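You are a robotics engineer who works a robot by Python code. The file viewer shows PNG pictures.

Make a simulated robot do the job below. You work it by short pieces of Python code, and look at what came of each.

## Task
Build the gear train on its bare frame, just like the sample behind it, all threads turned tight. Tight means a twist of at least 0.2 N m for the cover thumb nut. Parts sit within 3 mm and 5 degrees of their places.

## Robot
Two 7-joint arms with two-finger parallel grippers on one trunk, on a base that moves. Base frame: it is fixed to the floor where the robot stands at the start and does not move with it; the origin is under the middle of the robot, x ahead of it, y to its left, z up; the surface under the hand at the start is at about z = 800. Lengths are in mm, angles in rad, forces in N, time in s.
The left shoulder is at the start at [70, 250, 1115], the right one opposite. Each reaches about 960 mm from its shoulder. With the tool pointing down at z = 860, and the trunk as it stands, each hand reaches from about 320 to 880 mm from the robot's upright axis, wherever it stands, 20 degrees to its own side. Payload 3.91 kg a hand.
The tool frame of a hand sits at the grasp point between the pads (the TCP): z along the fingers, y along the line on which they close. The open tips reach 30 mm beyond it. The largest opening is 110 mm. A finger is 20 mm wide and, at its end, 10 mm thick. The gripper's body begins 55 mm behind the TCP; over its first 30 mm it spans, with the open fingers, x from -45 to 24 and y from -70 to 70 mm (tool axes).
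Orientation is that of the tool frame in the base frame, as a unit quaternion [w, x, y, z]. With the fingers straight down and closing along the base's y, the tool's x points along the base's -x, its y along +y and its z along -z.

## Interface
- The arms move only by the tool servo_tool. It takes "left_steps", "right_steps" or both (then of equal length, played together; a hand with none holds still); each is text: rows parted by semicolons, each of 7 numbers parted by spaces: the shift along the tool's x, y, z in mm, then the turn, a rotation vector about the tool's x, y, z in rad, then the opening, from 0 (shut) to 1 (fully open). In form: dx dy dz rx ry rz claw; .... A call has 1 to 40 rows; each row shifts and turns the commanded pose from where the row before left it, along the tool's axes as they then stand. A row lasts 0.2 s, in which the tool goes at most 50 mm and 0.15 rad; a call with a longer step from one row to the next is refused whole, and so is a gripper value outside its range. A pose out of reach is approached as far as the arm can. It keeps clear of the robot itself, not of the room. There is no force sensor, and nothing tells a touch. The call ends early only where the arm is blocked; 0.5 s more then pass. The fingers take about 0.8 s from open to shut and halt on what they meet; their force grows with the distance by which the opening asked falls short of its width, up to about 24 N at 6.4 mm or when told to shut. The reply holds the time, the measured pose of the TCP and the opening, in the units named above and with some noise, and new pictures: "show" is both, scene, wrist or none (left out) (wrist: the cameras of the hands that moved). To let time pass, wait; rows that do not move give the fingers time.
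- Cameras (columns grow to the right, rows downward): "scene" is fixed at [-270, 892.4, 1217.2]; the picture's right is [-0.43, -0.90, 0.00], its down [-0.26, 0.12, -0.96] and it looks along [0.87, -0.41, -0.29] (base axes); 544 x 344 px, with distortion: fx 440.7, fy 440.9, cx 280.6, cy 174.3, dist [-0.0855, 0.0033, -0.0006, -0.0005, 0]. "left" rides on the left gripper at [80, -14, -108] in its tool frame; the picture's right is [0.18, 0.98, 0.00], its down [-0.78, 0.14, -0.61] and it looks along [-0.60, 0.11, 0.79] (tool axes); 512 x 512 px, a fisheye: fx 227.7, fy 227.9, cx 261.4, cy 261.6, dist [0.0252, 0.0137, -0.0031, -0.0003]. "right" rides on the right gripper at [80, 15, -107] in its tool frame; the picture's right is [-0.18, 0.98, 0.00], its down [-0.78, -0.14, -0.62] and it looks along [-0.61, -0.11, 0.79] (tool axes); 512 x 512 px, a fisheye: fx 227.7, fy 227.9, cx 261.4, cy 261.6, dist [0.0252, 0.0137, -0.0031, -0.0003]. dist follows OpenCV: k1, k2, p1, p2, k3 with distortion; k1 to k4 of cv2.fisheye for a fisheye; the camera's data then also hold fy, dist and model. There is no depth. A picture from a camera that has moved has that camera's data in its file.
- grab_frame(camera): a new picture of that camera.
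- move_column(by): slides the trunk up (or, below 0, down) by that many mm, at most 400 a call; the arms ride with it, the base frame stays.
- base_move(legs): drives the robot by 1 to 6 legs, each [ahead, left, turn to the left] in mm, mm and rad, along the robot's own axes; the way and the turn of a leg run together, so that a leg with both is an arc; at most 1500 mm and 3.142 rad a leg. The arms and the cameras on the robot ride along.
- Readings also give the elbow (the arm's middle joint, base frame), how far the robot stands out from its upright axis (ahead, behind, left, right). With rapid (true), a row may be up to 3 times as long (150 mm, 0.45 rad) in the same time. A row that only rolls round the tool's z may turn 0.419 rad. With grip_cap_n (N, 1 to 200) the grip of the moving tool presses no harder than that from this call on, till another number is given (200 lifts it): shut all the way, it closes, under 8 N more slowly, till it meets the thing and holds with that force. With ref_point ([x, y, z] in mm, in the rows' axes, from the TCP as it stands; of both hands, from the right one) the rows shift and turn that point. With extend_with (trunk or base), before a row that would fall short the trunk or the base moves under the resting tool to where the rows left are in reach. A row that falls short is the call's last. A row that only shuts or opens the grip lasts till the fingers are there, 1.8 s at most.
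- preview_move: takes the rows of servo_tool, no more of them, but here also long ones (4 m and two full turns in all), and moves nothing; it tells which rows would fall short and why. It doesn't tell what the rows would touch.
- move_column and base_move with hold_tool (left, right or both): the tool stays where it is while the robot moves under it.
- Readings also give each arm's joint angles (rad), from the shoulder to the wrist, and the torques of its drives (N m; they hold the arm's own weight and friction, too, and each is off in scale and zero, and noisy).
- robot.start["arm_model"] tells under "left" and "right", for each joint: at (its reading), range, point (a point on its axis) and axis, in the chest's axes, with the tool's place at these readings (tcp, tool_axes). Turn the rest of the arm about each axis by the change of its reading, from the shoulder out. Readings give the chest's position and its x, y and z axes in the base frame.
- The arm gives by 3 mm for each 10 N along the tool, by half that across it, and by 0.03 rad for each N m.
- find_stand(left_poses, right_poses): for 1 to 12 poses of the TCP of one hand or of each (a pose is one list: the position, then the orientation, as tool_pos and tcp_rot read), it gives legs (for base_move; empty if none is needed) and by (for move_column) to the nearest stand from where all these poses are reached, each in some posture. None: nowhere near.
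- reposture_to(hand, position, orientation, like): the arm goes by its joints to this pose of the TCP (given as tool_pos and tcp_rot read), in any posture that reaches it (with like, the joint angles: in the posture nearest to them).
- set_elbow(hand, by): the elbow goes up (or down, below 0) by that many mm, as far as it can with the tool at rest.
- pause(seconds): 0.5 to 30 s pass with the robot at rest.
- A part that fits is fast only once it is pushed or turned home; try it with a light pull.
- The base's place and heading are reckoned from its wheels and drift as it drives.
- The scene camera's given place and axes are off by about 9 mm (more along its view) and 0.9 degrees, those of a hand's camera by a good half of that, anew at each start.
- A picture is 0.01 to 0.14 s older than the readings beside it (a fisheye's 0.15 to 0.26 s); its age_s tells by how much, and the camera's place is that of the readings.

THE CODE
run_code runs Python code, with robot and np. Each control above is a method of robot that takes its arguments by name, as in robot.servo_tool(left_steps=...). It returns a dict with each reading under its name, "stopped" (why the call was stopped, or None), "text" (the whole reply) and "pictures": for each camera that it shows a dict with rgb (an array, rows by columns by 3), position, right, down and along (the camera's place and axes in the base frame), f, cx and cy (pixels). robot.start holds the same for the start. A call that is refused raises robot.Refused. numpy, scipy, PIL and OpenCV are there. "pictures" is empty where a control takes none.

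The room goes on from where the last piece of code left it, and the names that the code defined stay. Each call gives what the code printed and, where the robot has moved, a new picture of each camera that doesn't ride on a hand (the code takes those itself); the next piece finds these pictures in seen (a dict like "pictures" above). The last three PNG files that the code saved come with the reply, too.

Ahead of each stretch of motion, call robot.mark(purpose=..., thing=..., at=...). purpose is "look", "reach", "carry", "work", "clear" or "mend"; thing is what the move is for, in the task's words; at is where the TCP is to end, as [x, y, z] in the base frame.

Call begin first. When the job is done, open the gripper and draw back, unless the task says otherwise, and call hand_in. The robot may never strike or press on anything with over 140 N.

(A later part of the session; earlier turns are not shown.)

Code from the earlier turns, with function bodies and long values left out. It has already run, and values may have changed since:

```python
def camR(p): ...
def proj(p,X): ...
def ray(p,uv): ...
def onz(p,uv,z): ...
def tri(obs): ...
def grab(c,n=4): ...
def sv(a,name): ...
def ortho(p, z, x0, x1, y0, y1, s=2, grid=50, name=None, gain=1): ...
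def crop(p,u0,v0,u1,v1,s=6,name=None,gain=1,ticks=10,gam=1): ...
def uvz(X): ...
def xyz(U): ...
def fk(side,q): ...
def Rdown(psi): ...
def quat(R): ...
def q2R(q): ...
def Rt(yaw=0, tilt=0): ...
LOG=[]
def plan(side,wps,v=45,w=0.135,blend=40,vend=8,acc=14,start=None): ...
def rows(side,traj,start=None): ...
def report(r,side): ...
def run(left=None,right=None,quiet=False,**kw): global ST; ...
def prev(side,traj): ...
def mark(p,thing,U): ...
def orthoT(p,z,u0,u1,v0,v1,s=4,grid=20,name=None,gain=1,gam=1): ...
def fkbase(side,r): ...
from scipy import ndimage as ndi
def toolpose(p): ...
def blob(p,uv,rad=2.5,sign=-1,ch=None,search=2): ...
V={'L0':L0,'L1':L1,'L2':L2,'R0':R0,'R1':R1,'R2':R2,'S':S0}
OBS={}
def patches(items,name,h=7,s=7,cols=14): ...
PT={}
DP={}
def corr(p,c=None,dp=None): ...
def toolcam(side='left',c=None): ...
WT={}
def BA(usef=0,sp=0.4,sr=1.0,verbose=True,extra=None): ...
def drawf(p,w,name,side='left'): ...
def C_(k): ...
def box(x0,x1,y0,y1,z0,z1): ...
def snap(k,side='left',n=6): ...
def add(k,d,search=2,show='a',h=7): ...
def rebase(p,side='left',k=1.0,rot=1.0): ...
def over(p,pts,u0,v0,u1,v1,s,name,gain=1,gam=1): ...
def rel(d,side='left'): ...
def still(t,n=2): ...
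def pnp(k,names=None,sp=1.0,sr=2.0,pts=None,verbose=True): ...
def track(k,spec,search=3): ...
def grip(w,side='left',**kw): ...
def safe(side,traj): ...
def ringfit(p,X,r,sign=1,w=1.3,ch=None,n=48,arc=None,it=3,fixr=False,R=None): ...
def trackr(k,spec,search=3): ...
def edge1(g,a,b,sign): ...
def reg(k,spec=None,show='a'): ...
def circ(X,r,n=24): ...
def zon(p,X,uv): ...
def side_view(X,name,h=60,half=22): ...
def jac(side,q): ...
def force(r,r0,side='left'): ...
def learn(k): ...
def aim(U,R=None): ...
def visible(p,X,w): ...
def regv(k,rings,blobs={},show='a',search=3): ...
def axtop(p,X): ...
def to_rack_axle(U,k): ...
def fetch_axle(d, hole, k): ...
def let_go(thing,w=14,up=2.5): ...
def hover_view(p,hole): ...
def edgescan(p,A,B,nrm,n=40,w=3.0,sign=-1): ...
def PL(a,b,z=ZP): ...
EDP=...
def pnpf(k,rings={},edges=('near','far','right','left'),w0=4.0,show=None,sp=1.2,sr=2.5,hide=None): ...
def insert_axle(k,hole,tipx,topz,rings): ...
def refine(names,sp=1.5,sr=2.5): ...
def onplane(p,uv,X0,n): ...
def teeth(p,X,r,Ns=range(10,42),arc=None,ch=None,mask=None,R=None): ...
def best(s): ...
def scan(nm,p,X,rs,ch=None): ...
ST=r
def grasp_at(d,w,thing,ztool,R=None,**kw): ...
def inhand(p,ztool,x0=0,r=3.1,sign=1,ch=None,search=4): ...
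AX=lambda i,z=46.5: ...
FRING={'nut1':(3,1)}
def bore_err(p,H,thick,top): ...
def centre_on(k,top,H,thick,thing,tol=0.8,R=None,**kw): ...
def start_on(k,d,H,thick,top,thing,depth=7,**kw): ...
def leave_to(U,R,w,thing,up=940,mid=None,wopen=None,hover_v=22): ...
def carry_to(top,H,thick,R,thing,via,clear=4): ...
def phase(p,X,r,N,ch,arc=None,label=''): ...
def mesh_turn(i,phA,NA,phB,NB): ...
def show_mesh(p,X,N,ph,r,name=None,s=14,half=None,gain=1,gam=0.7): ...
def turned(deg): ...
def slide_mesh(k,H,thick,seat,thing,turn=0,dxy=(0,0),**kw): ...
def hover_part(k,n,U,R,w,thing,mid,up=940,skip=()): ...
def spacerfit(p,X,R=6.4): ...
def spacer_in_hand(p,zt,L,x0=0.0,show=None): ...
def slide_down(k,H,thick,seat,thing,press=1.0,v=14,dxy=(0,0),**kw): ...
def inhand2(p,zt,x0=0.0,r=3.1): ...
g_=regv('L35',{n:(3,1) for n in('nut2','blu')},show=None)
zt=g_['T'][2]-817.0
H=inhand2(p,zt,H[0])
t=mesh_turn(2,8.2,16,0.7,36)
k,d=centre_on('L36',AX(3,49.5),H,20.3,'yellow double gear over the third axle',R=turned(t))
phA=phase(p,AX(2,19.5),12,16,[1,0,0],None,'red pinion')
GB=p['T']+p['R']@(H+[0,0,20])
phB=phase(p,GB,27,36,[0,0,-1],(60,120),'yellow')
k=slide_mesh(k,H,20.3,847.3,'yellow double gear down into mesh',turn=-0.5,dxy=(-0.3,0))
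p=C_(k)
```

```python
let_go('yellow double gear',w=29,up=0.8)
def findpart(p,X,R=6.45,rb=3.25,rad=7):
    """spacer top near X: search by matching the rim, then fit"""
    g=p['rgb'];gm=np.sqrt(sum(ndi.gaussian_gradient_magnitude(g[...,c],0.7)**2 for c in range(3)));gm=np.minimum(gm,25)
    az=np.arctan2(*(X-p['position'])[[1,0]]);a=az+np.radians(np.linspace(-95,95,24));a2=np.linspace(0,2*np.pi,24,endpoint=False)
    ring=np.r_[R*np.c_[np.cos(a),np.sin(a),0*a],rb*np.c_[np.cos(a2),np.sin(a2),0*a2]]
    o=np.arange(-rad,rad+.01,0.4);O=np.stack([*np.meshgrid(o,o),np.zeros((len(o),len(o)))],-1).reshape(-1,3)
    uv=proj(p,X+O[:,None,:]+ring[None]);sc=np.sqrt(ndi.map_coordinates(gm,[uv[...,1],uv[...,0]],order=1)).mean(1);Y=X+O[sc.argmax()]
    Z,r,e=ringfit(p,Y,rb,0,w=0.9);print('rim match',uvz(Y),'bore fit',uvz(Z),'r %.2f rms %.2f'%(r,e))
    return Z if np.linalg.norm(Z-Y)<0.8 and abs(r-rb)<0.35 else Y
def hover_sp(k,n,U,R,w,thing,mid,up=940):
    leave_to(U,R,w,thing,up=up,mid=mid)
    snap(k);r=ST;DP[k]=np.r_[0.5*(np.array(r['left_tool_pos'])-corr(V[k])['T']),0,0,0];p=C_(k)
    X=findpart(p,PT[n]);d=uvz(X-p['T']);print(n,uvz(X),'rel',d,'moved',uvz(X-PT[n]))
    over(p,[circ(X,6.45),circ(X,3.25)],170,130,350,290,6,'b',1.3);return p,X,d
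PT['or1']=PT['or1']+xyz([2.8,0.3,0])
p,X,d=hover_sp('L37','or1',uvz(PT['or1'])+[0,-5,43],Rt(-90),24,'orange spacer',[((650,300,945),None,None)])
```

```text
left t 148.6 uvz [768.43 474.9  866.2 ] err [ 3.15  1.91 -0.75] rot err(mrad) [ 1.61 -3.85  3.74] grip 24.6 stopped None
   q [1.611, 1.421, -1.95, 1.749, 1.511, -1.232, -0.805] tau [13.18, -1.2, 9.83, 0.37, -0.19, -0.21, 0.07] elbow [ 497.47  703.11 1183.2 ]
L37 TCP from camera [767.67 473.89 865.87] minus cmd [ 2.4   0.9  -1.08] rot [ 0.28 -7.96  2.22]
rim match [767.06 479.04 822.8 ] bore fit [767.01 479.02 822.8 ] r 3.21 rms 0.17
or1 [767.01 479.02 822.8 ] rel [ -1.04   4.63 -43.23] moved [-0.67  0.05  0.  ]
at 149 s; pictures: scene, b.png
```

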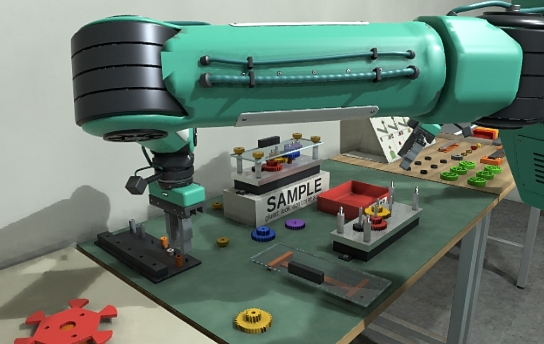

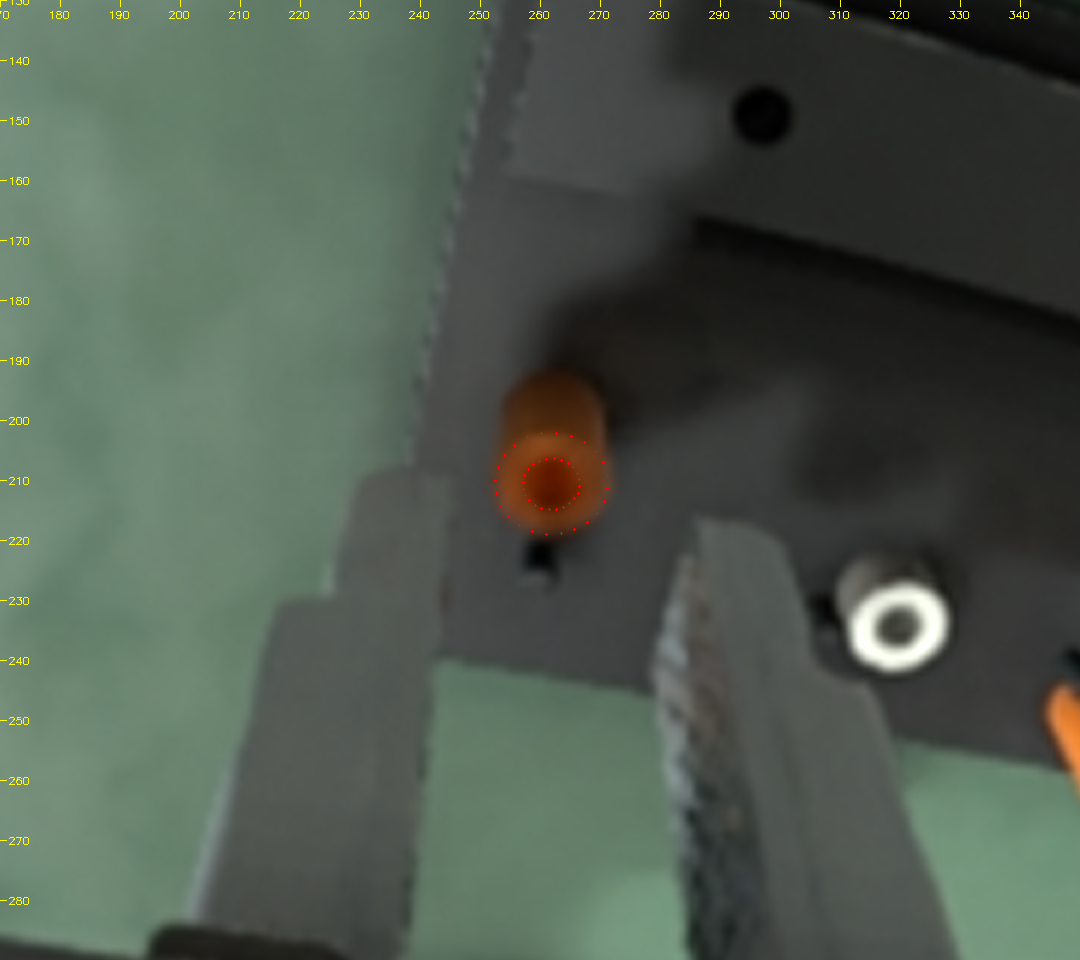

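```python
def snapavg(k):
    snap(k);DP[k]=np.r_[0.5*(np.array(ST['left_tool_pos'])-corr(V[k])['T']),0,0,0];return C_(k)
def sp_in_hand(p,zt,x0):
    X=findpart(p,p['T']+p['R']@np.array([x0,0.45,zt]),rad=2.8);t=p['R'].T@(X-p['T']);print('in hand',t);return t
def show_sp(p,H,L,name=None,extra=[]):
    return over(p,[circ(p['T']+p['R']@H,3.25),circ(p['T']+p['R']@H,6.45),circ(p['T']+p['R']@(H+[0,0,L]),6.45)]+extra,240,185,285,250,12,name,1.8,0.8)
d2=d-uvz(p['R']@[5,0.45,0])
grasp_at(d2,19,'orange spacer',19)
g_=snapavg('L38');zt=g_['T'][2]-822.8;H=sp_in_hand(g_,zt,5);A=show_sp(g_,H,21)
H=np.array([np.clip(H[0],3,7),0.45,zt])
carry_to(AX(4,49.5),H,21,Rt(-115),'orange spacer to the fourth axle',[(735,440,935),(640,230,0,Rt(-110))])
p=pnpf('L39',FRING);learn('L39');H2=sp_in_hand(p,zt,H[0]);spacer_in_hand(p,zt,21,H[0])
print('bore to axle',bore_err(p,H,21,AX(4,49.5)))
sv(np.hstack([A,show_sp(p,H,21,None,[AX(4),circ(PT['h4'],3)])]),'a')
over(p,[AX(i) for i in range(1,6)]+[np.linspace(a,b,40) for a,b,n in EDP.values()],100,0,440,300,3.5,'b',1.2);
```

```text
left t 150.1 uvz [766.32 474.87 840.7 ] err [ 2.52  2.25 -2.02] rot err(mrad) [-0.55 -0.49  2.06] grip 12.1 stopped None
   q [1.56, 1.4, -1.962, 1.724, 1.504, -1.175, -0.805] tau [13.35, 0.53, 9.22, 0.19, -0.11, -0.13, 0.05] elbow [ 507.49  696.89 1175.3 ]
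L38 TCP from camera [764.96 472.63 840.59] minus cmd [ 1.16  0.01 -2.13] rot [-0.35  0.48  1.37]
rim match [766.66 475.34 822.79] bore fit [767.   476.08 822.79] r 3.68 rms 0.29
in hand [ 1.62  1.1  17.85]
left t 154.2 uvz [540.25  76.22 927.5 ] err [ 3.56  2.12 -5.17] rot err(mrad) [ 1.51 -5.39  0.71] grip 12.1 stopped None
   q [1.642, 0.576, -1.827, 2.131, 1.499, -1.354, -0.028] tau [21.15, 0.16, 9.2, 0.84, -0.19, -0.08, 0.05] elbow [ 665.6   414.94 1200.5 ]
L39 TCP from camera [539.58  73.47 927.6 ] minus cmd [ 2.89 -0.63 -5.07] rot [ 1.96 -5.45 -0.53]
L39 pnp TCP [540.14  73.65 928.26] minus cmd [ 3.45 -0.46 -4.41] tilt [ 5.5  -6.94  1.01] corr [0.44 0.39 0.66 3.84 0.1  1.55] {'near': (29, 0.06), 'far': (40, 0.09), 'left': (6, 0.13)} 
rim match [540.83  74.92 910.42] bore fit [542.01  75.37 910.42] r 3.18 rms 0.27
in hand [ 1.4   0.07 17.84]
x from top far rim 5.75, from bottom near rim 4.30
bore to axle [-1.84  1.31 -2.88]
at 154 s; pictures: scene, a.png, b.png
```

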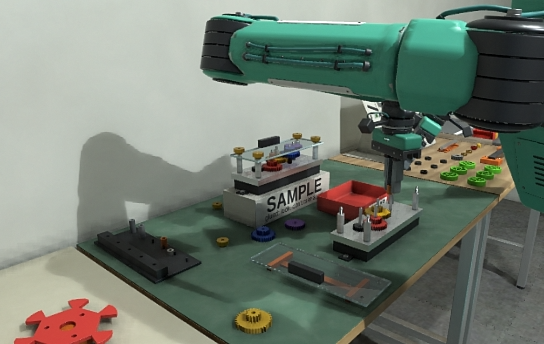

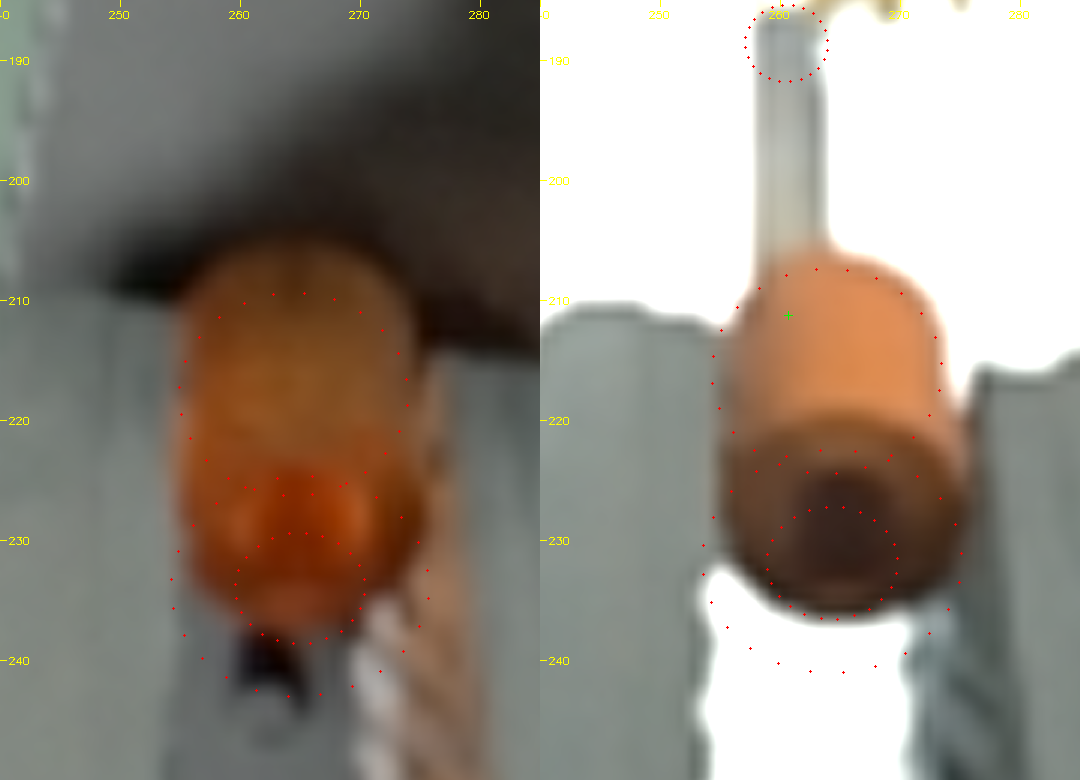

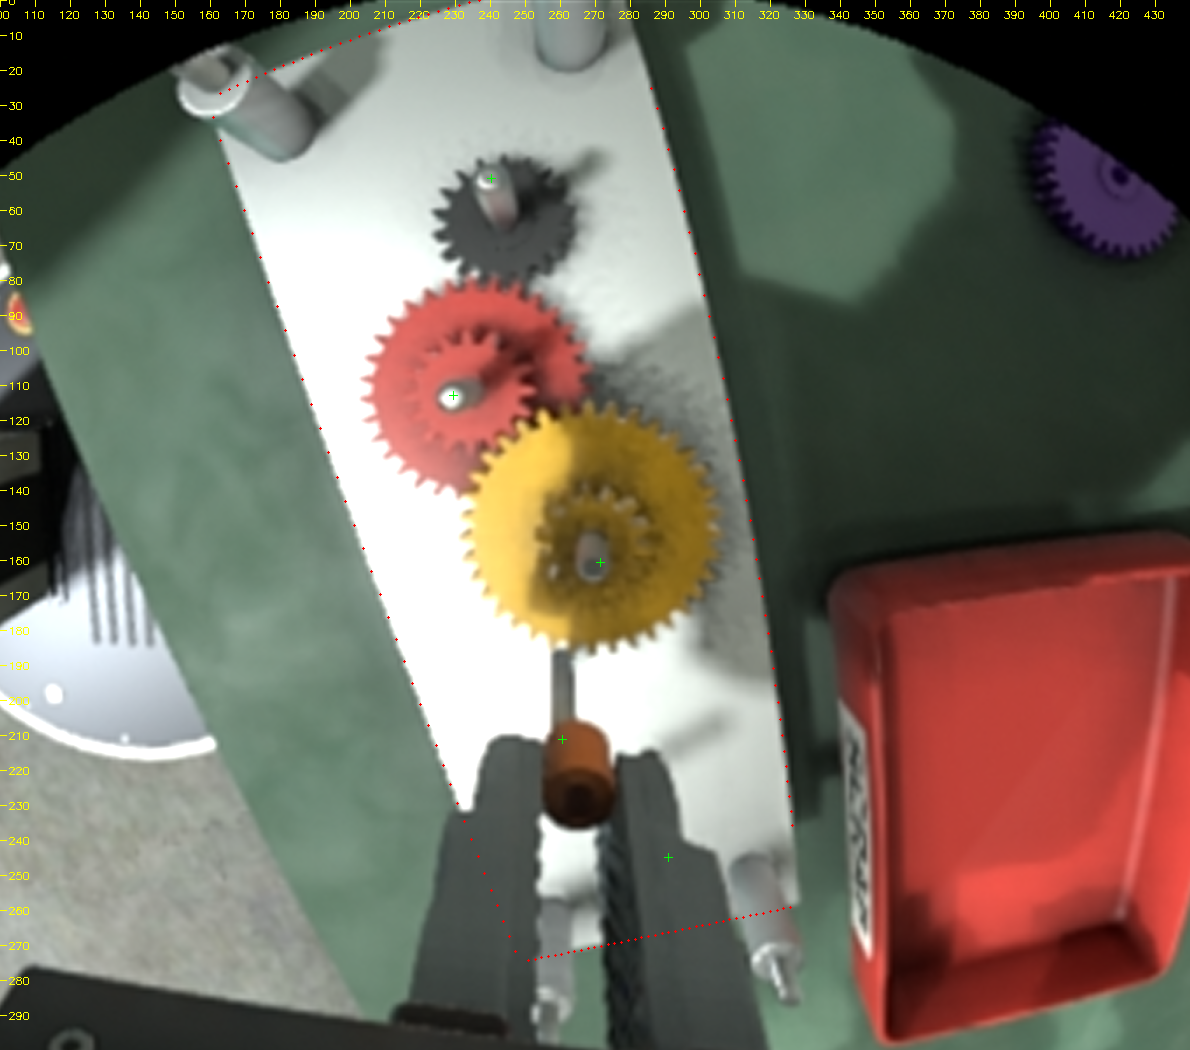

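```python
from scipy.optimize import minimize
GEAR={'gK':(1,6,13.5,18,[-1/3]*3),'gR':(2,6,24,32,[1,-1,0]),'gY':(3,16,27,36,[1,0,-1])}
def gearcentre(p,n,w=None):
    i,z,r,N,ch=GEAR[n];X=AX(i,z);g=p['rgb']@np.array(ch,float)
    a=np.linspace(0,2*np.pi,540,endpoint=False);D=xyz(np.c_[np.cos(a),np.sin(a),0*a]);E=np.exp(1j*N*a)
    def f(x):
        pr=np.mean([ndi.map_coordinates(g,proj(p,X+[x[0],x[1],0]+(r+dr)*D)[:,::-1].T,order=1,mode='nearest') for dr in(-0.5,0,0.5)],0)
        pr=pr-ndi.gaussian_filter1d(pr,540/N/1.5,mode='wrap');pr=np.tanh(pr/12);return -abs((pr*E).mean())
    s=minimize(f,[0,0],method='Nelder-Mead',options=dict(initial_simplex=[[0,0],[0.7,0],[0,0.7]],xatol=0.02,fatol=1e-4))
    return X+[s.x[0],s.x[1],0],-s.fun
for k in('L30','L30csmd','L33','L36','L36cccs','L39'):
    p=C_(k);print(k,[(n,uvz(gearcentre(p,n)[0]-AX(*GEAR[n][:2]))[:2].round(2).tolist(),round(gearcentre(p,n)[1],2)) for n in (('gK',) if k[:3]=='L30' else ('gK','gR','gY') if k=='L39' else ('gK','gR'))])
```

```text
L30 [('gK', [-0.24, -0.04], np.float64(0.41))]
L30csmd [('gK', [-0.13, -0.53], np.float64(0.28))]
L33 [('gK', [-0.4, -0.18], np.float64(0.48)), ('gR', [0.16, -0.28], np.float64(0.52))]
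L36 [('gK', [-0.19, 0.09], np.float64(0.51)), ('gR', [-0.04, -0.25], np.float64(0.4))]
L36cccs [('gK', [-0.13, 0.18], np.float64(0.47)), ('gR', [-0.11, -0.23], np.float64(0.41))]
L39 [('gK', [-0.18, 0.14], np.float64(0.41)), ('gR', [-0.31, 0.03], np.float64(0.36)), ('gY', [-0.7, -0.26], np.float64(0.42))]
at 154 s; pictures: none, as the robot has not moved
```

```python
for n,o in(('gK',(-0.2,0)),('gR',(-0.05,-0.2))): PT[n]=AX(*GEAR[n][:2])+xyz([*o,0])
_pnpf=pnpf
GL=['gK','gR']
def pnpf(k,rings={},**kw):
    import io,contextlib
    with contextlib.redirect_stdout(io.StringIO()): p=_pnpf(k,rings,**kw)
    for n in GL:
        if visible(p,PT[n],ST['left_grip_width']) and np.hypot(*(proj(p,PT[n])-[261,261]))<235:
            X,a=gearcentre(p,n)
            if a>0.3 and np.linalg.norm(X-PT[n])<1.8: OBS[k,n]=proj(p,X);WT[k,n]=0.2
    return _pnpf(k,rings,**kw)
H=np.array([5.0,0.45,17.85])
k,d=centre_on('L39',AX(4,49.5),H,21,'orange spacer over the fourth axle',tol=1.3)
k=start_on(k,d,H,21,AX(4,49.5),'orange spacer onto the fourth axle',depth=8);p=C_(k)
show_sp(p,H,21,'a',[AX(4),circ(PT['h4'],3)]);
```

```text
bore to top [-2.69 -0.5  -2.89]
L39c pnp TCP [538.44  74.92 926.79] minus cmd [ 4.44  1.31 -4.49] tilt [ 5.14 -6.42  1.12] corr [ 0.39  0.65 -0.6   3.31  0.33  1.91] {'near': (28, 0.03), 'far': (40, 0.08), 'left': (5, 0.19)} {'gK': [-0.1, 0.1], 'gR': [0.2, 0.0]}
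bore to top [-0.97 -1.76 -1.42]
L39cc pnp TCP [537.    73.89 926.92] minus cmd [ 3.97  2.04 -4.36] tilt [ 3.94 -5.92  0.56] corr [0.69 1.26 0.04 1.74 0.48 0.09] {'near': (29, 0.08), 'far': (40, 0.07), 'left': (5, 0.21)} {'gK': [0.0, -0.0], 'gR': [0.3, 0.1]}
bore to top [ 0.48 -0.68 -1.54]
L39ccs pnp TCP [536.54  72.89 916.92] minus cmd [ 3.03  1.72 -4.83] tilt [ 3.33 -5.33  0.64] corr [ 0.01  0.97 -0.01  1.55  0.43  2.5 ] {'near': (28, 0.06), 'far': (40, 0.05)} {'gK': [-0.2, 0.1], 'gR': [0.2, -0.2]}
force [-0.02  0.46  1.35] bore to top [0.96 0.34 8.47]
at 157 s; pictures: scene, a.png
```

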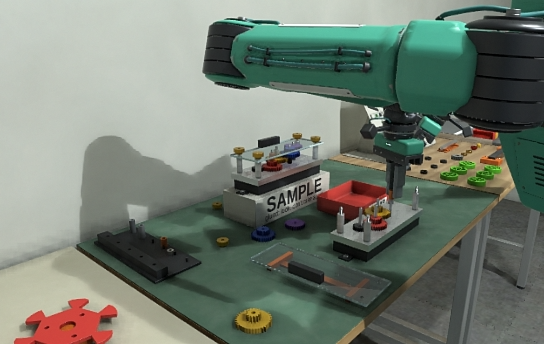

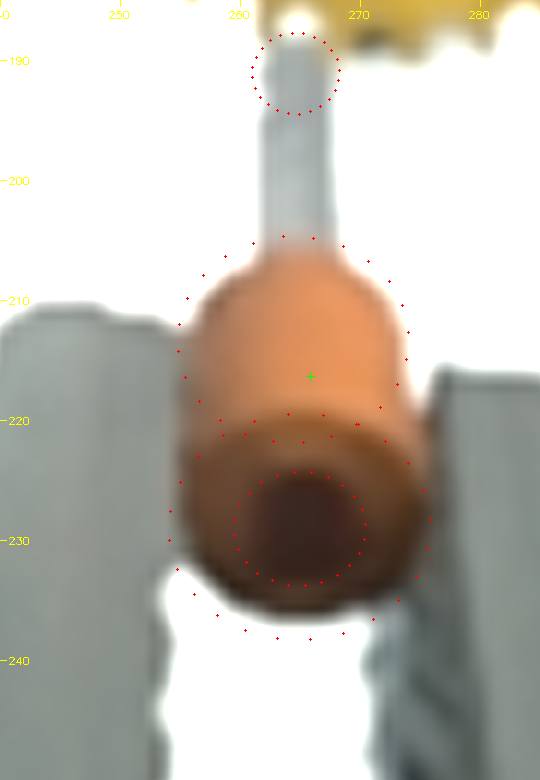

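```python
def slide_check(k,H,thick,seat,thing,chk,turn=0,dxy=(0,0),**kw):
    p=C_(k);r0=ST;dz=seat-(p['T']+p['R']@(np.array(H)+[0,0,thick]))[2]
    mark('work',thing,uvz(p['T'])+[0,0,dz])
    r=run(left=still(plan('left',[(rel([dxy[0],dxy[1],dz+chk+7]),turned(turn),None,12),(rel([dxy[0],dxy[1],dz+chk]),None,None,4)],vend=3,acc=8,blend=2),1),quiet=True)
    k=k+'m';p=pnpf(k,FRING,**kw);F=force(r,r0);gap=(p['T']+p['R']@(np.array(H)+[0,0,thick]))[2]-seat;print('force',F,'gap',gap)
    if F[2]>-7.5 and gap<chk+2:
        k=slide_down(k,H,thick,seat,thing,v=8,**kw)
    return k
k=slide_check(k,H,21,837,'orange spacer down the fourth axle',15.5,dxy=(0.5,0.1));p=C_(k)
over(p,[circ(p['T']+p['R']@H,3.1)]+[AX(i) for i in range(1,6)],200,130,330,280,6,'a',1.3);side_view(PT['h4'],'c');
```

```text
L39ccsm pnp TCP [537.49  71.88 893.34] minus cmd [ 3.47  0.61 -2.84] tilt [ 4.77 -6.77  0.87] corr [-1.08  0.79  0.74  0.62 -0.06 -0.29] {'near': (25, 0.07), 'far': (39, 0.05)} {'gK': [-0.2, 0.0]}
force [-0.23 -0.43 -1.34] gap 17.49639801039666
L39ccsmd pnp TCP [537.51  72.82 874.5 ] minus cmd [ 3.5   1.55 -3.18] tilt [ 3.13 -6.34  0.36] corr [ 0.24  1.05  1.1   1.42 -0.02  0.62] {'near': (23, 0.09), 'far': (38, 0.05)} {'gK': [-0.1, 0.0]}
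force [ 0.    0.68 -2.75] underside above seat -1.3514307855220977 grip 12.1
at 159 s; pictures: scene, a.png, c.png
```

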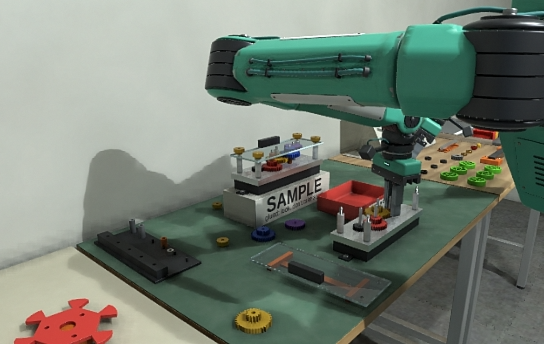

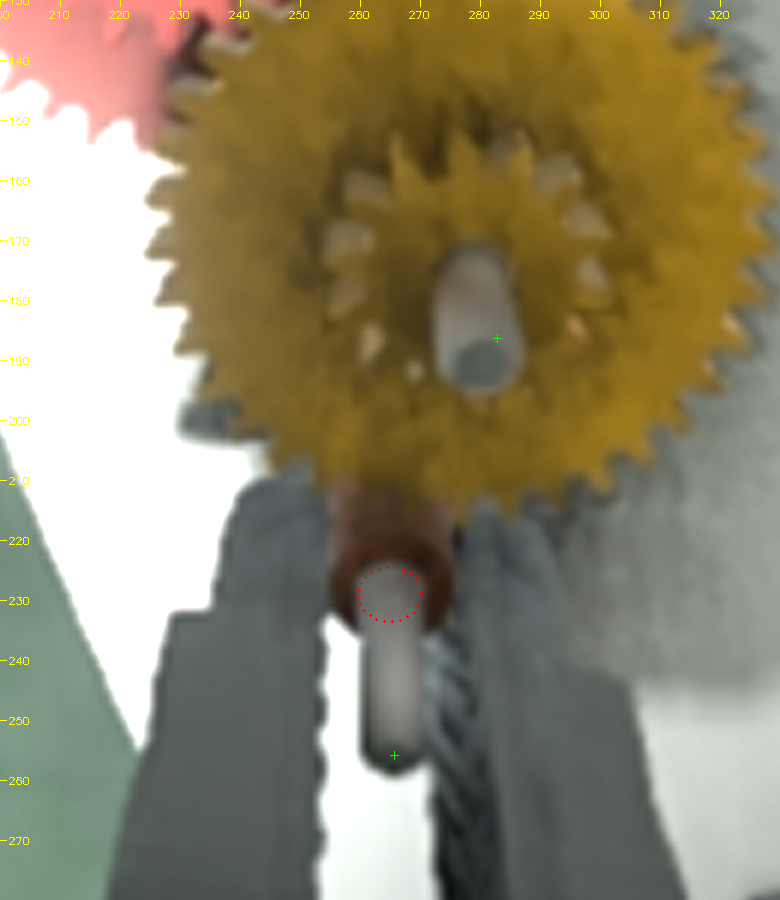

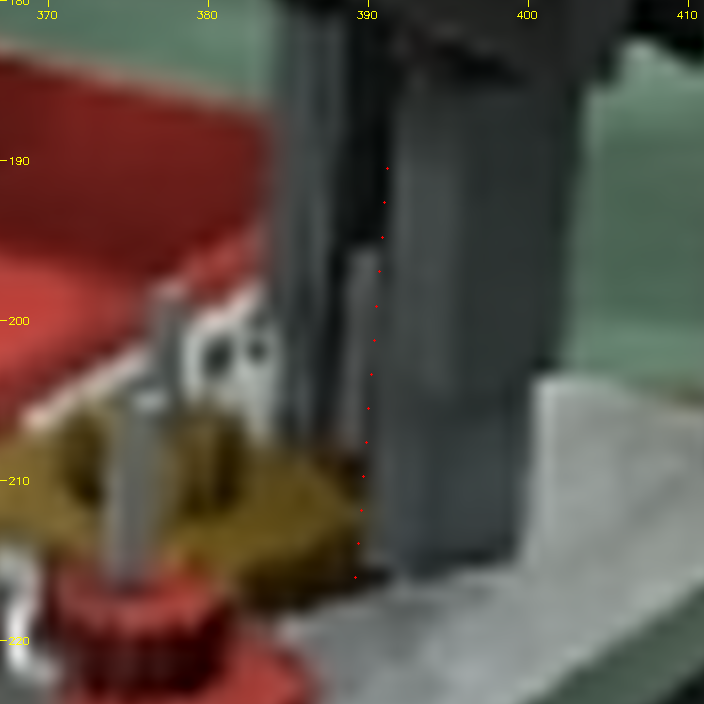

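```python
let_go('orange spacer',w=18,up=0.8)
PT['gr1']=PT['gr1']+xyz([2.3,0,0]);PT['gr2']=PT['gr2']+xyz([2.3,0,0]);PT['or2']=PT['or2']+xyz([2.3,0,0]);PT['wh1']=PT['wh1']+xyz([2.3,0,0])
p,X,d=hover_sp('L40','gr1',uvz(PT['gr1'])+[0,0,43],Rt(-90),24,'grey spacer',[((700,310,945),Rt(-100),None)])
```

```text
left t 164.9 uvz [926.7  456.62 877.6 ] err [ 0.95  2.75 -0.15] rot err(mrad) [ 2.11 -0.29  2.25] grip 24.2 stopped None
   q [1.543, 1.065, -1.862, 1.122, 1.698, -1.281, -1.1] tau [21.84, 1.04, 8.97, -1.6, -0.16, -0.12, 0.08] elbow [ 596.43  599.55 1176.1 ]
L40 TCP from camera [925.73 454.26 876.39] minus cmd [-0.01  0.39 -1.36] rot [0.35 0.28 0.35]
rim match [927.99 454.96 834.12] bore fit [928.11 454.95 834.12] r 3.06 rms 0.11
gr1 [928.11 454.95 834.12] rel [  1.9   -0.49 -42.88] moved [-0.11 -1.    0.  ]
at 165 s; pictures: scene, b.png
```

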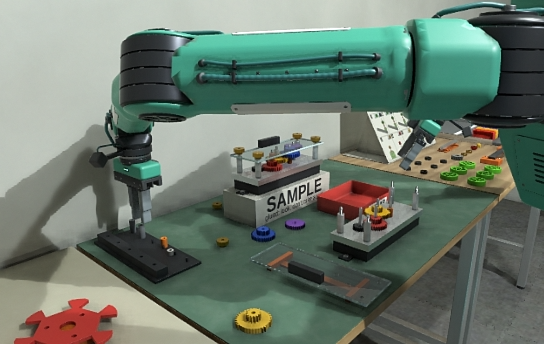

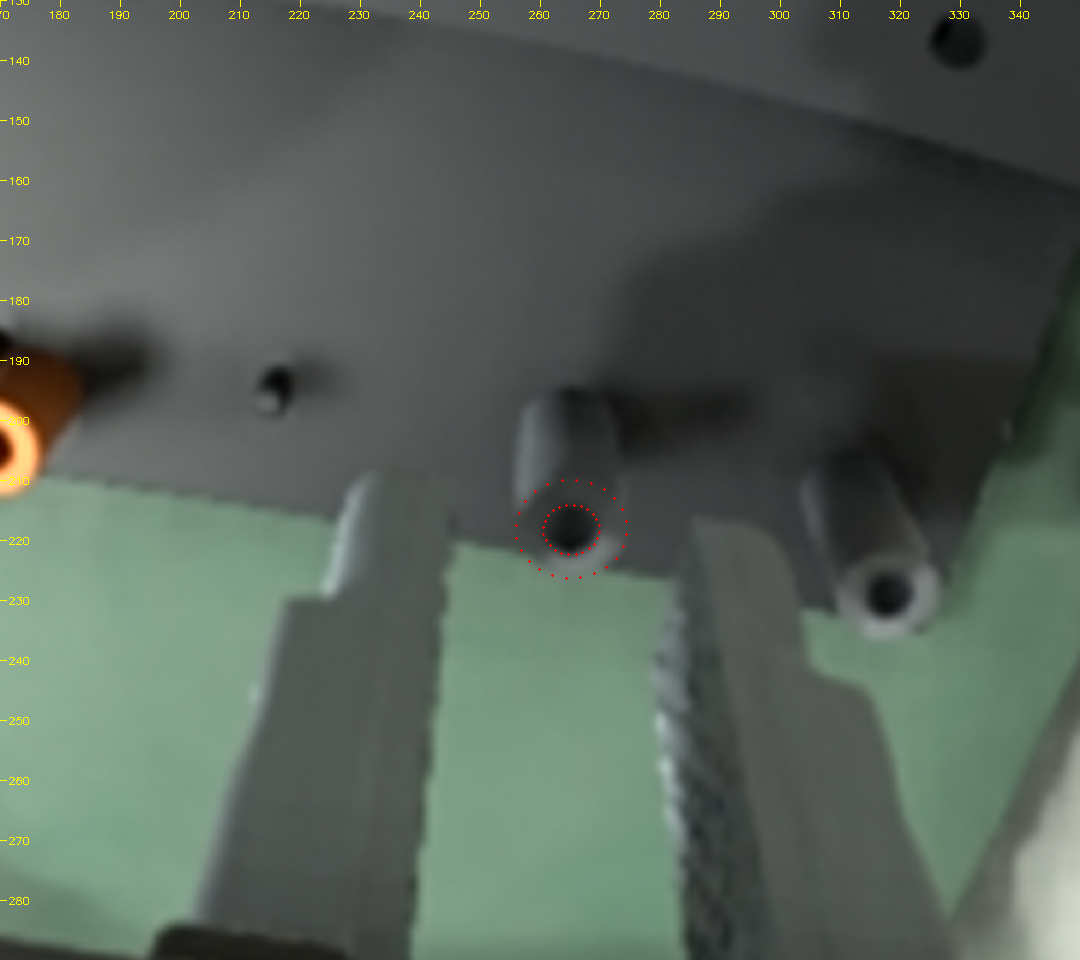

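```python
def spacer_in_hand(p,zt,L,x0=0.0,Ro=6.25):
    g=p['rgb'];out=[]
    for z,sg in((zt,-1),(zt+L,1)):
        es=[]
        for y in(-2,-1.0,0.4,1.8,2.8):
            xs=np.arange(x0+sg*6.2-3,x0+sg*6.2+3,0.05);uv=proj(p,p['T']+np.c_[xs,0*xs+y,0*xs+z]@p['R'].T)
            pr=np.stack([ndi.map_coordinates(g[...,c],[uv[:,1],uv[:,0]],order=3) for c in range(3)]);dd=np.linalg.norm(ndi.gaussian_filter1d(pr,5,axis=1,order=1,mode='nearest'),axis=0)
            es.append(xs[dd.argmax()]-sg*np.sqrt(Ro**2-(y-0.4)**2))
        out.append(np.median(es))
    print('x from top far rim %.2f, from bottom near rim %.2f'%tuple(out));return np.array([np.mean(out),0.45,zt])
grasp_at(d-uvz(p['R']@[0,0.45,0]),19,'grey spacer',15)
g_=snapavg('L41');zt=g_['T'][2]-834.1;print('zt',zt);H=np.array([0,0.45,zt]);A=show_sp(g_,H,31)
carry_to(AX(5,49.5),H,31,Rt(-65),'grey spacer to the fifth axle',[(870,420,950),(690,230,0)])
p=pnpf('L42',FRING);learn('L42');H=spacer_in_hand(p,zt,31,0)
print('bore to axle',bore_err(p,H,31,AX(5,49.5)))
sv(np.hstack([A,show_sp(p,H,31,None,[AX(5),circ(PT['h5'],3)])]),'a')
over(p,[AX(i) for i in range(1,6)]+[np.linspace(a,b,40) for a,b,n in EDP.values()],100,0,440,300,3.5,'b',1.2)
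q=snap('R42','right');over(q,[np.linspace(AX(5,0),AX(5,90),19)],390,150,490,260,8,'c');
```

```text
left t 166.9 uvz [929.41 454.61 849.9 ] err [2.21 1.23 0.03] rot err(mrad) [ 3.19 -1.98  0.57] grip 11.9 stopped None
   q [1.487, 1.037, -1.854, 1.08, 1.7, -1.237, -1.114] tau [20.72, 1.81, 7.86, -1.72, -0.22, -0.22, 0.06] elbow [ 603.61  592.87 1162.9 ]
L41 TCP from camera [929.28 452.65 849.33] minus cmd [ 2.08 -0.73 -0.55] rot [ 2.94 -2.61  0.82]
zt 15.513992596077856
left t 171.5 uvz [555.81  45.73 935.9 ] err [ 2.9   1.56 -4.59] rot err(mrad) [-0.17 -5.16  1.69] grip 11.9 stopped None
   q [1.662, 0.511, -1.822, 2.033, 1.543, -1.347, 0.806] tau [22.11, 0.0, 9.38, -0.22, -0.13, -0.03, 0.01] elbow [ 664.53  392.57 1208.7 ]
L42 pnp TCP [553.97  43.32 936.51] minus cmd [ 1.07 -0.85 -3.98] tilt [ 3.57 -6.92  1.81] corr [-1.42 -0.79  1.52  2.4   0.59  0.6 ] {'near': (35, 0.1), 'far': (34, 0.05), 'right': (7, 0.07)} {'nut1': [-0.1, -0.0], 'gR': [-0.8, 0.2]}
x from top far rim 2.37, from bottom near rim 2.16
bore to axle [ 1.8  -1.02 -3.42]
R42 TCP from camera [ 600.42 -130.25  936.34] minus cmd [ 0.42 -0.25  1.34] rot [1.69 1.8  5.14]
at 172 s; pictures: scene, a.png, b.png, c.png
```

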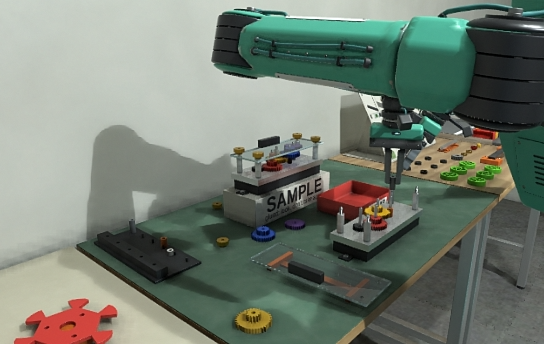

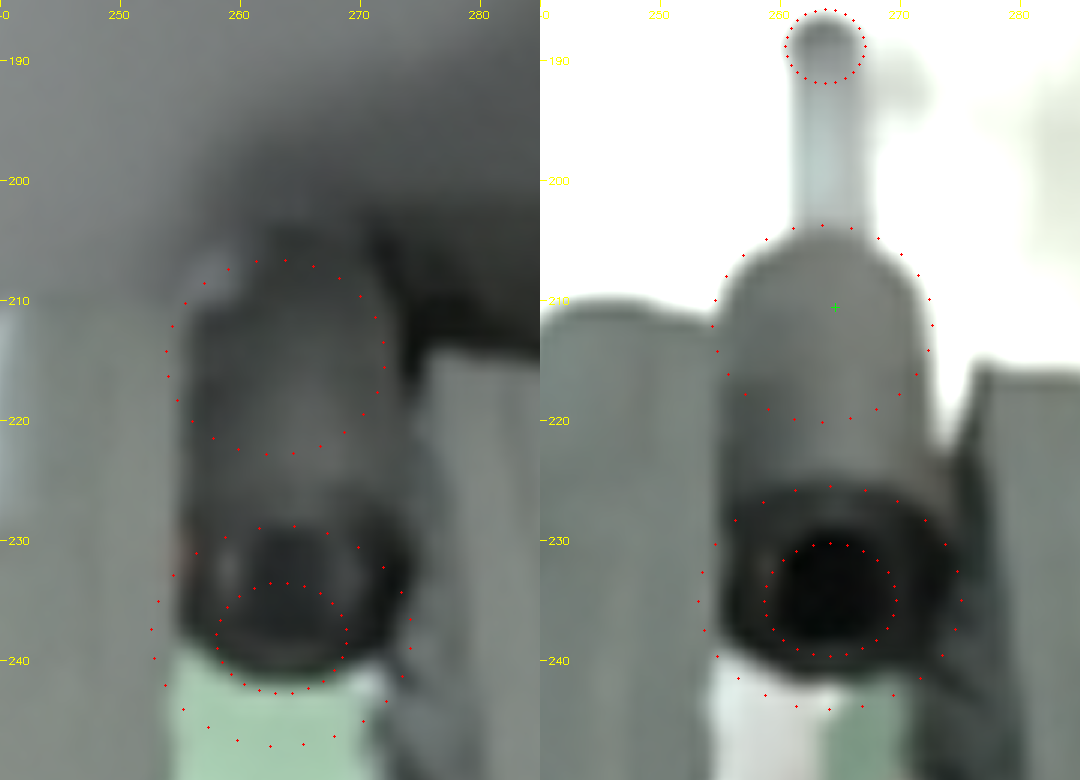

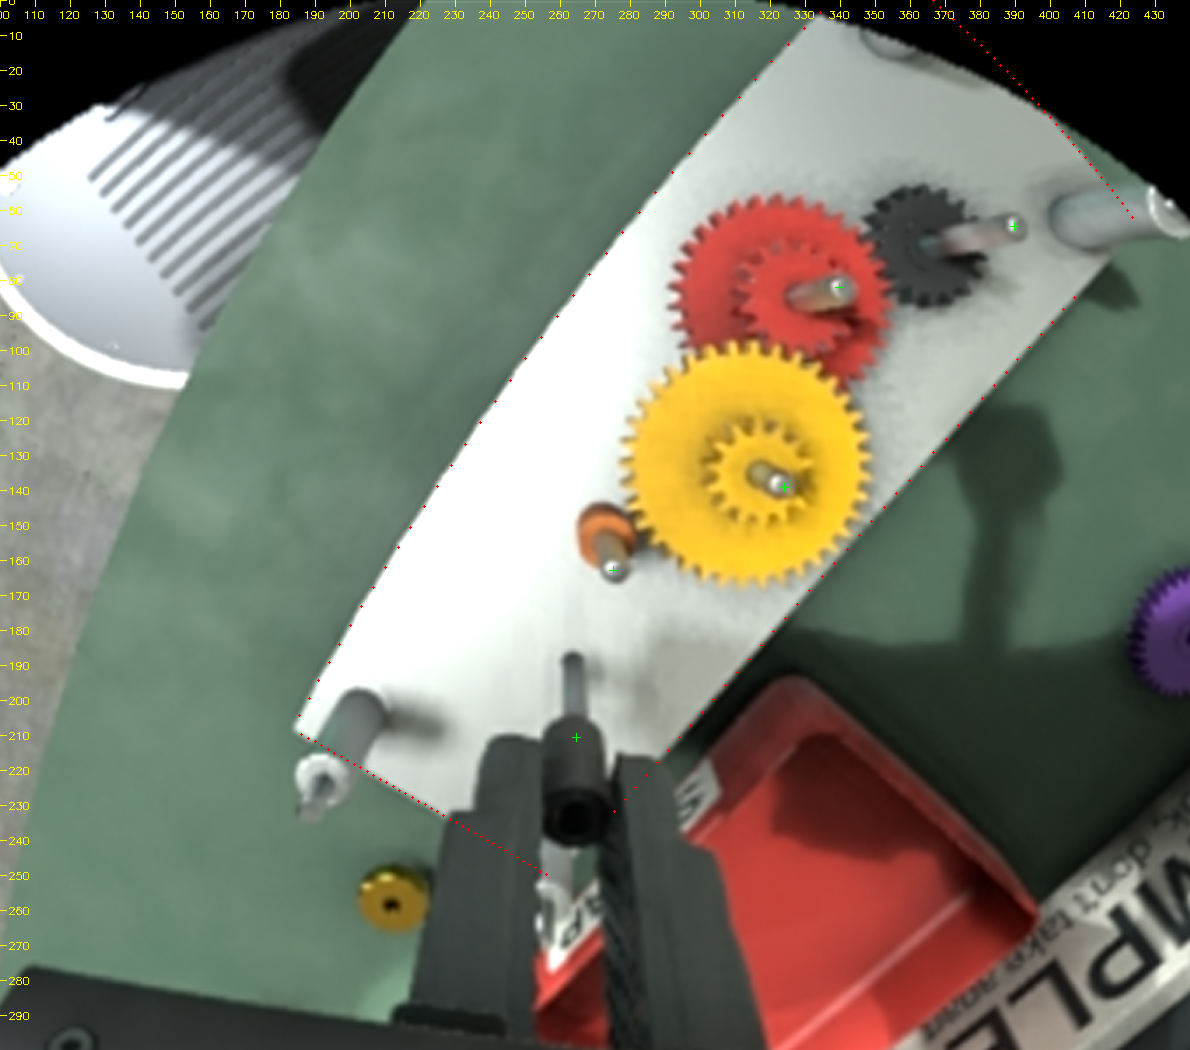

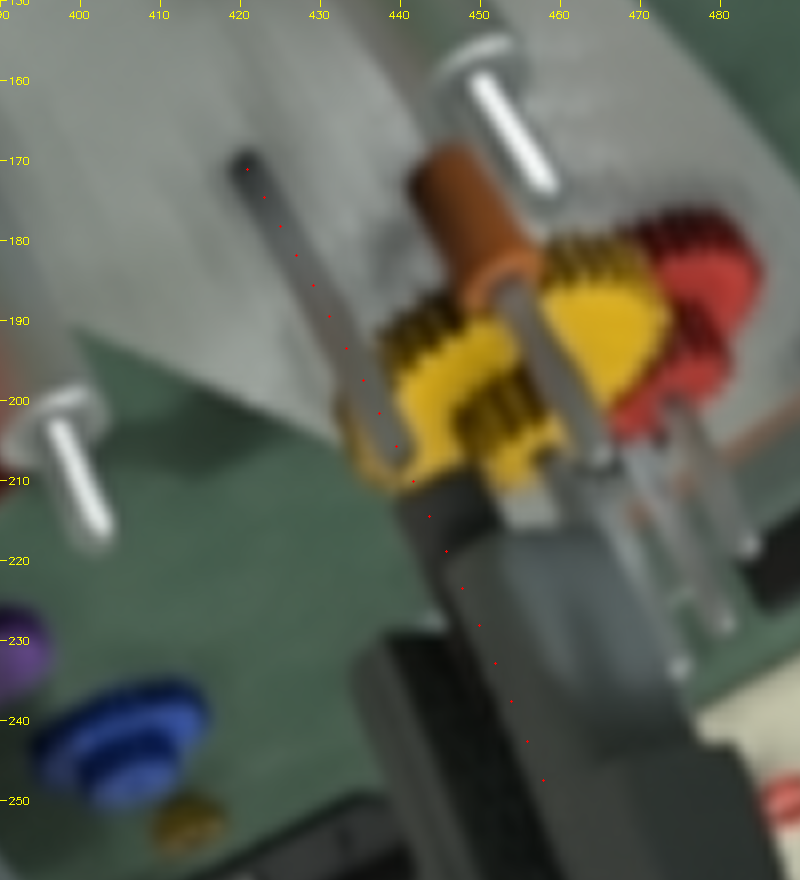

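```python
add('R42',dict(nut1=(321.5,115.5,3.5)),search=2);OBS['R42','h5']=np.array([420.0,170.0]);WT['R42','h5']=0.5;q=pnp('R42')
ims=[]
for dz,dx in((0,0),(2,-1.0),(-2,1.0)):
    B=p['T']+p['R']@(H+[dx,0,31+dz]);ims.append(over(q,[circ(B,6.2,40),circ(B+[0,0,8],6.2,40),circ(AX(5,48),3)],432,200,460,228,16,None,1.8,0.8))
sv(np.hstack(ims),'a')
```

```text
R42 pnp TCP [ 600.43 -129.73  937.28] minus cmd [0.43 0.27 2.28] tilt [2.52 1.96 5.05] res {'nut1': [-0.0, -0.0], 'h5': [0.2, 0.2]}
at 172 s; pictures: a.png
```

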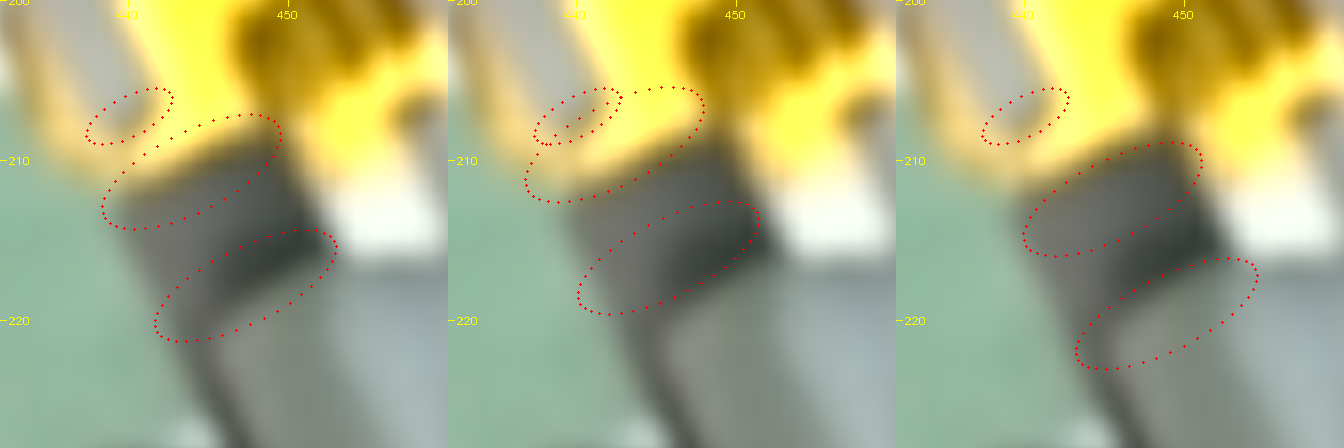

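```python
H=np.array([2.85,0.45,15.3]);L=30
k,d=centre_on('L42',AX(5,49.5),H,L,'grey spacer over the fifth axle',tol=1.3)
k=start_on(k,d,H,L,AX(5,49.5),'grey spacer onto the fifth axle',depth=8);p=C_(k)
q=snap('R43','right')
sv(np.hstack([show_sp(p,H,L,None,[AX(5),circ(PT['h5'],3)]),crop(q,415,165,470,230,12)]),'a')
```

```text
bore to top [ 2.04 -1.56 -4.63]
L42c pnp TCP [556.72  42.47 932.3 ] minus cmd [ 1.77 -0.15 -5.06] tilt [ 4.6  -8.51  2.83] corr [-0.79  1.33  0.14  3.06 -0.46  0.98] {'near': (34, 0.1), 'far': (34, 0.05), 'right': (6, 0.1)} {'nut1': [0.0, 0.3], 'gR': [-0.7, 0.1]}
bore to top [-0.78 -0.75 -0.42]
L42cs pnp TCP [556.9   42.58 925.2 ] minus cmd [ 2.73  0.71 -3.73] tilt [ 2.85 -8.02  1.92] corr [ 0.05 -0.23 -0.5   1.6  -0.15  1.94] {'near': (33, 0.1), 'far': (33, 0.05), 'right': (6, 0.07)} {'nut1': [0.1, 0.1], 'gR': [-1.0, 0.4]}
force [-0.06 -0.39 -1.4 ] bore to top [-0.94 -0.78  6.67]
R43 TCP from camera [ 600.47 -130.15  936.35] minus cmd [ 0.47 -0.15  1.35] rot [1.7  1.71 5.22]
at 173 s; pictures: scene, a.png
```

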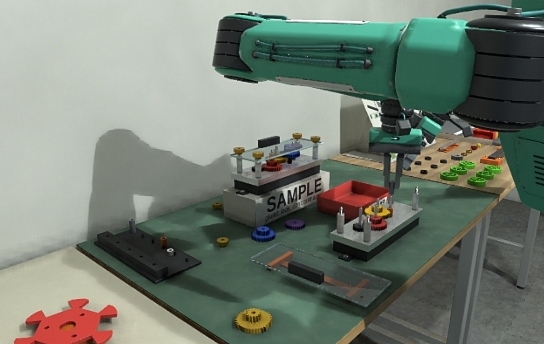

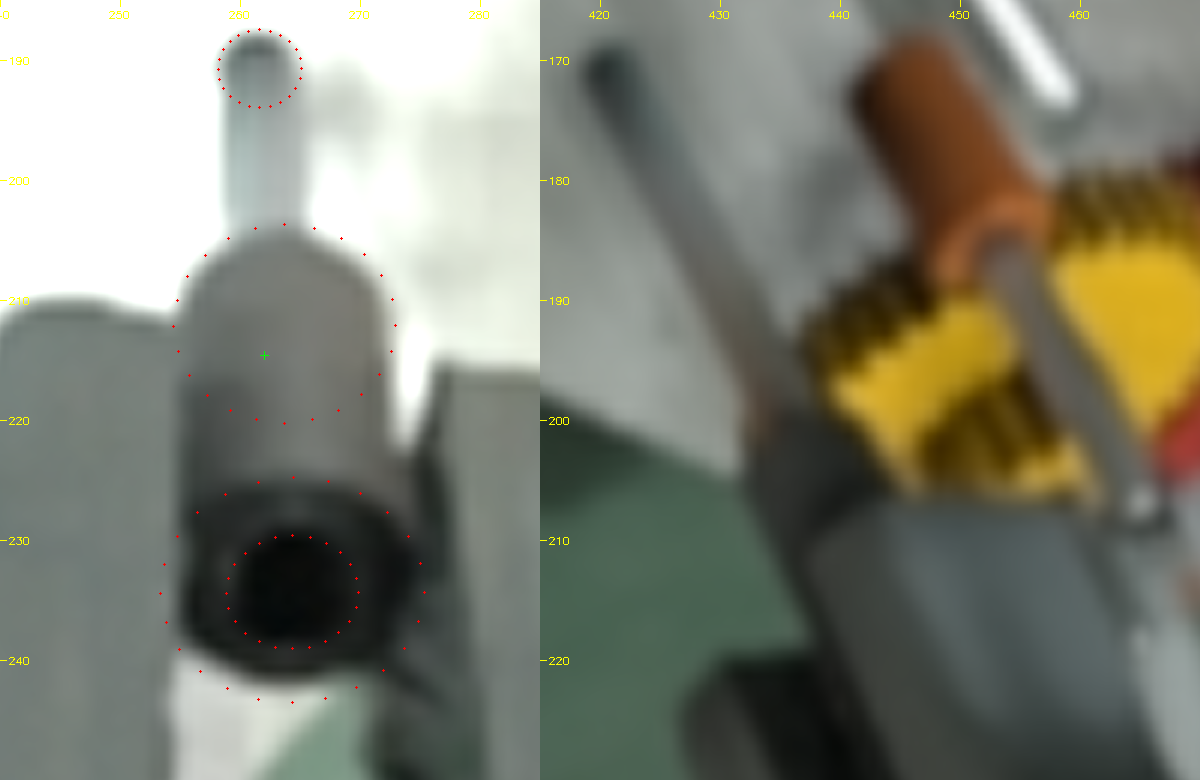

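```python
k=slide_down(k,H,L,837,'grey spacer down the fifth axle',dxy=(-0.7,-0.5));p=C_(k)
q=snap('R44','right');crop(q,400,150,490,240,9,name='c')
F=force(LOG[-1][0],LOG[-2][0])
if abs(F[2])<10:
    let_go('grey spacer',w=19,up=0.8)
    PT['blu'][2]=817.0
    U=uvz(PT['blu'])+[0,0,43]
    leave_to(U,Rt(-70),42,'blue double gear',up=935,mid=[((650,200,935),None,None)])
    p=regv('L45',{n:(3,1) for n in('nut2','blu','pur')},search=4);learn('L45')
    X=onz(p,OBS['L45','blu'],817);d=uvz(X-p['T']);print(uvz(X),d)
    over(p,[PT[m] for m in('nut2','blu','pur')],60,10,460,310,3.4,'b',1.2)
```

```text
L42csd pnp TCP [556.05  41.9  883.63] minus cmd [ 2.58  0.53 -1.4 ] tilt [  6.78 -10.51   1.23] corr [-0.42 -0.07  0.35  2.73 -0.51  2.62] {'near': (30, 0.06), 'far': (32, 0.05), 'right': (6, 0.08)} {'gR': [-1.5, 0.2]}
force [-0.01 -2.84 -8.75] underside above seat 1.3371575570760115 grip 11.9
R44 TCP from camera [ 600.2  -129.81  936.36] minus cmd [0.2  0.19 1.36] rot [1.23 1.42 5.31]
left t 179.2 uvz [740.15 274.92 859.  ] err [ 2.46  2.48 -2.97] rot err(mrad) [ 2.17 -4.75  3.84] grip 41.7 stopped None
   q [1.56, 1.054, -1.92, 1.833, 1.464, -1.225, 0.005] tau [19.52, -0.34, 9.62, 0.66, -0.1, -0.24, 0.11] elbow [ 599.92  593.45 1177.2 ]
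L45 TCP from camera [737.54 274.64 859.3 ] minus cmd [-0.15  2.2  -2.67] rot [ 2.55 -5.41  3.97]
L45 pnp TCP [739.13 275.81 858.57] minus cmd [ 1.44  3.38 -3.4 ] tilt [ 3.14 -5.92  2.25] res {'nut2': [0.1, 0.2], 'blu': [-0.0, -0.2]}
[740.13 273.65 817.  ] [  1.    -2.16 -41.57]
at 179 s; pictures: scene, c.png, a.png, b.png
```

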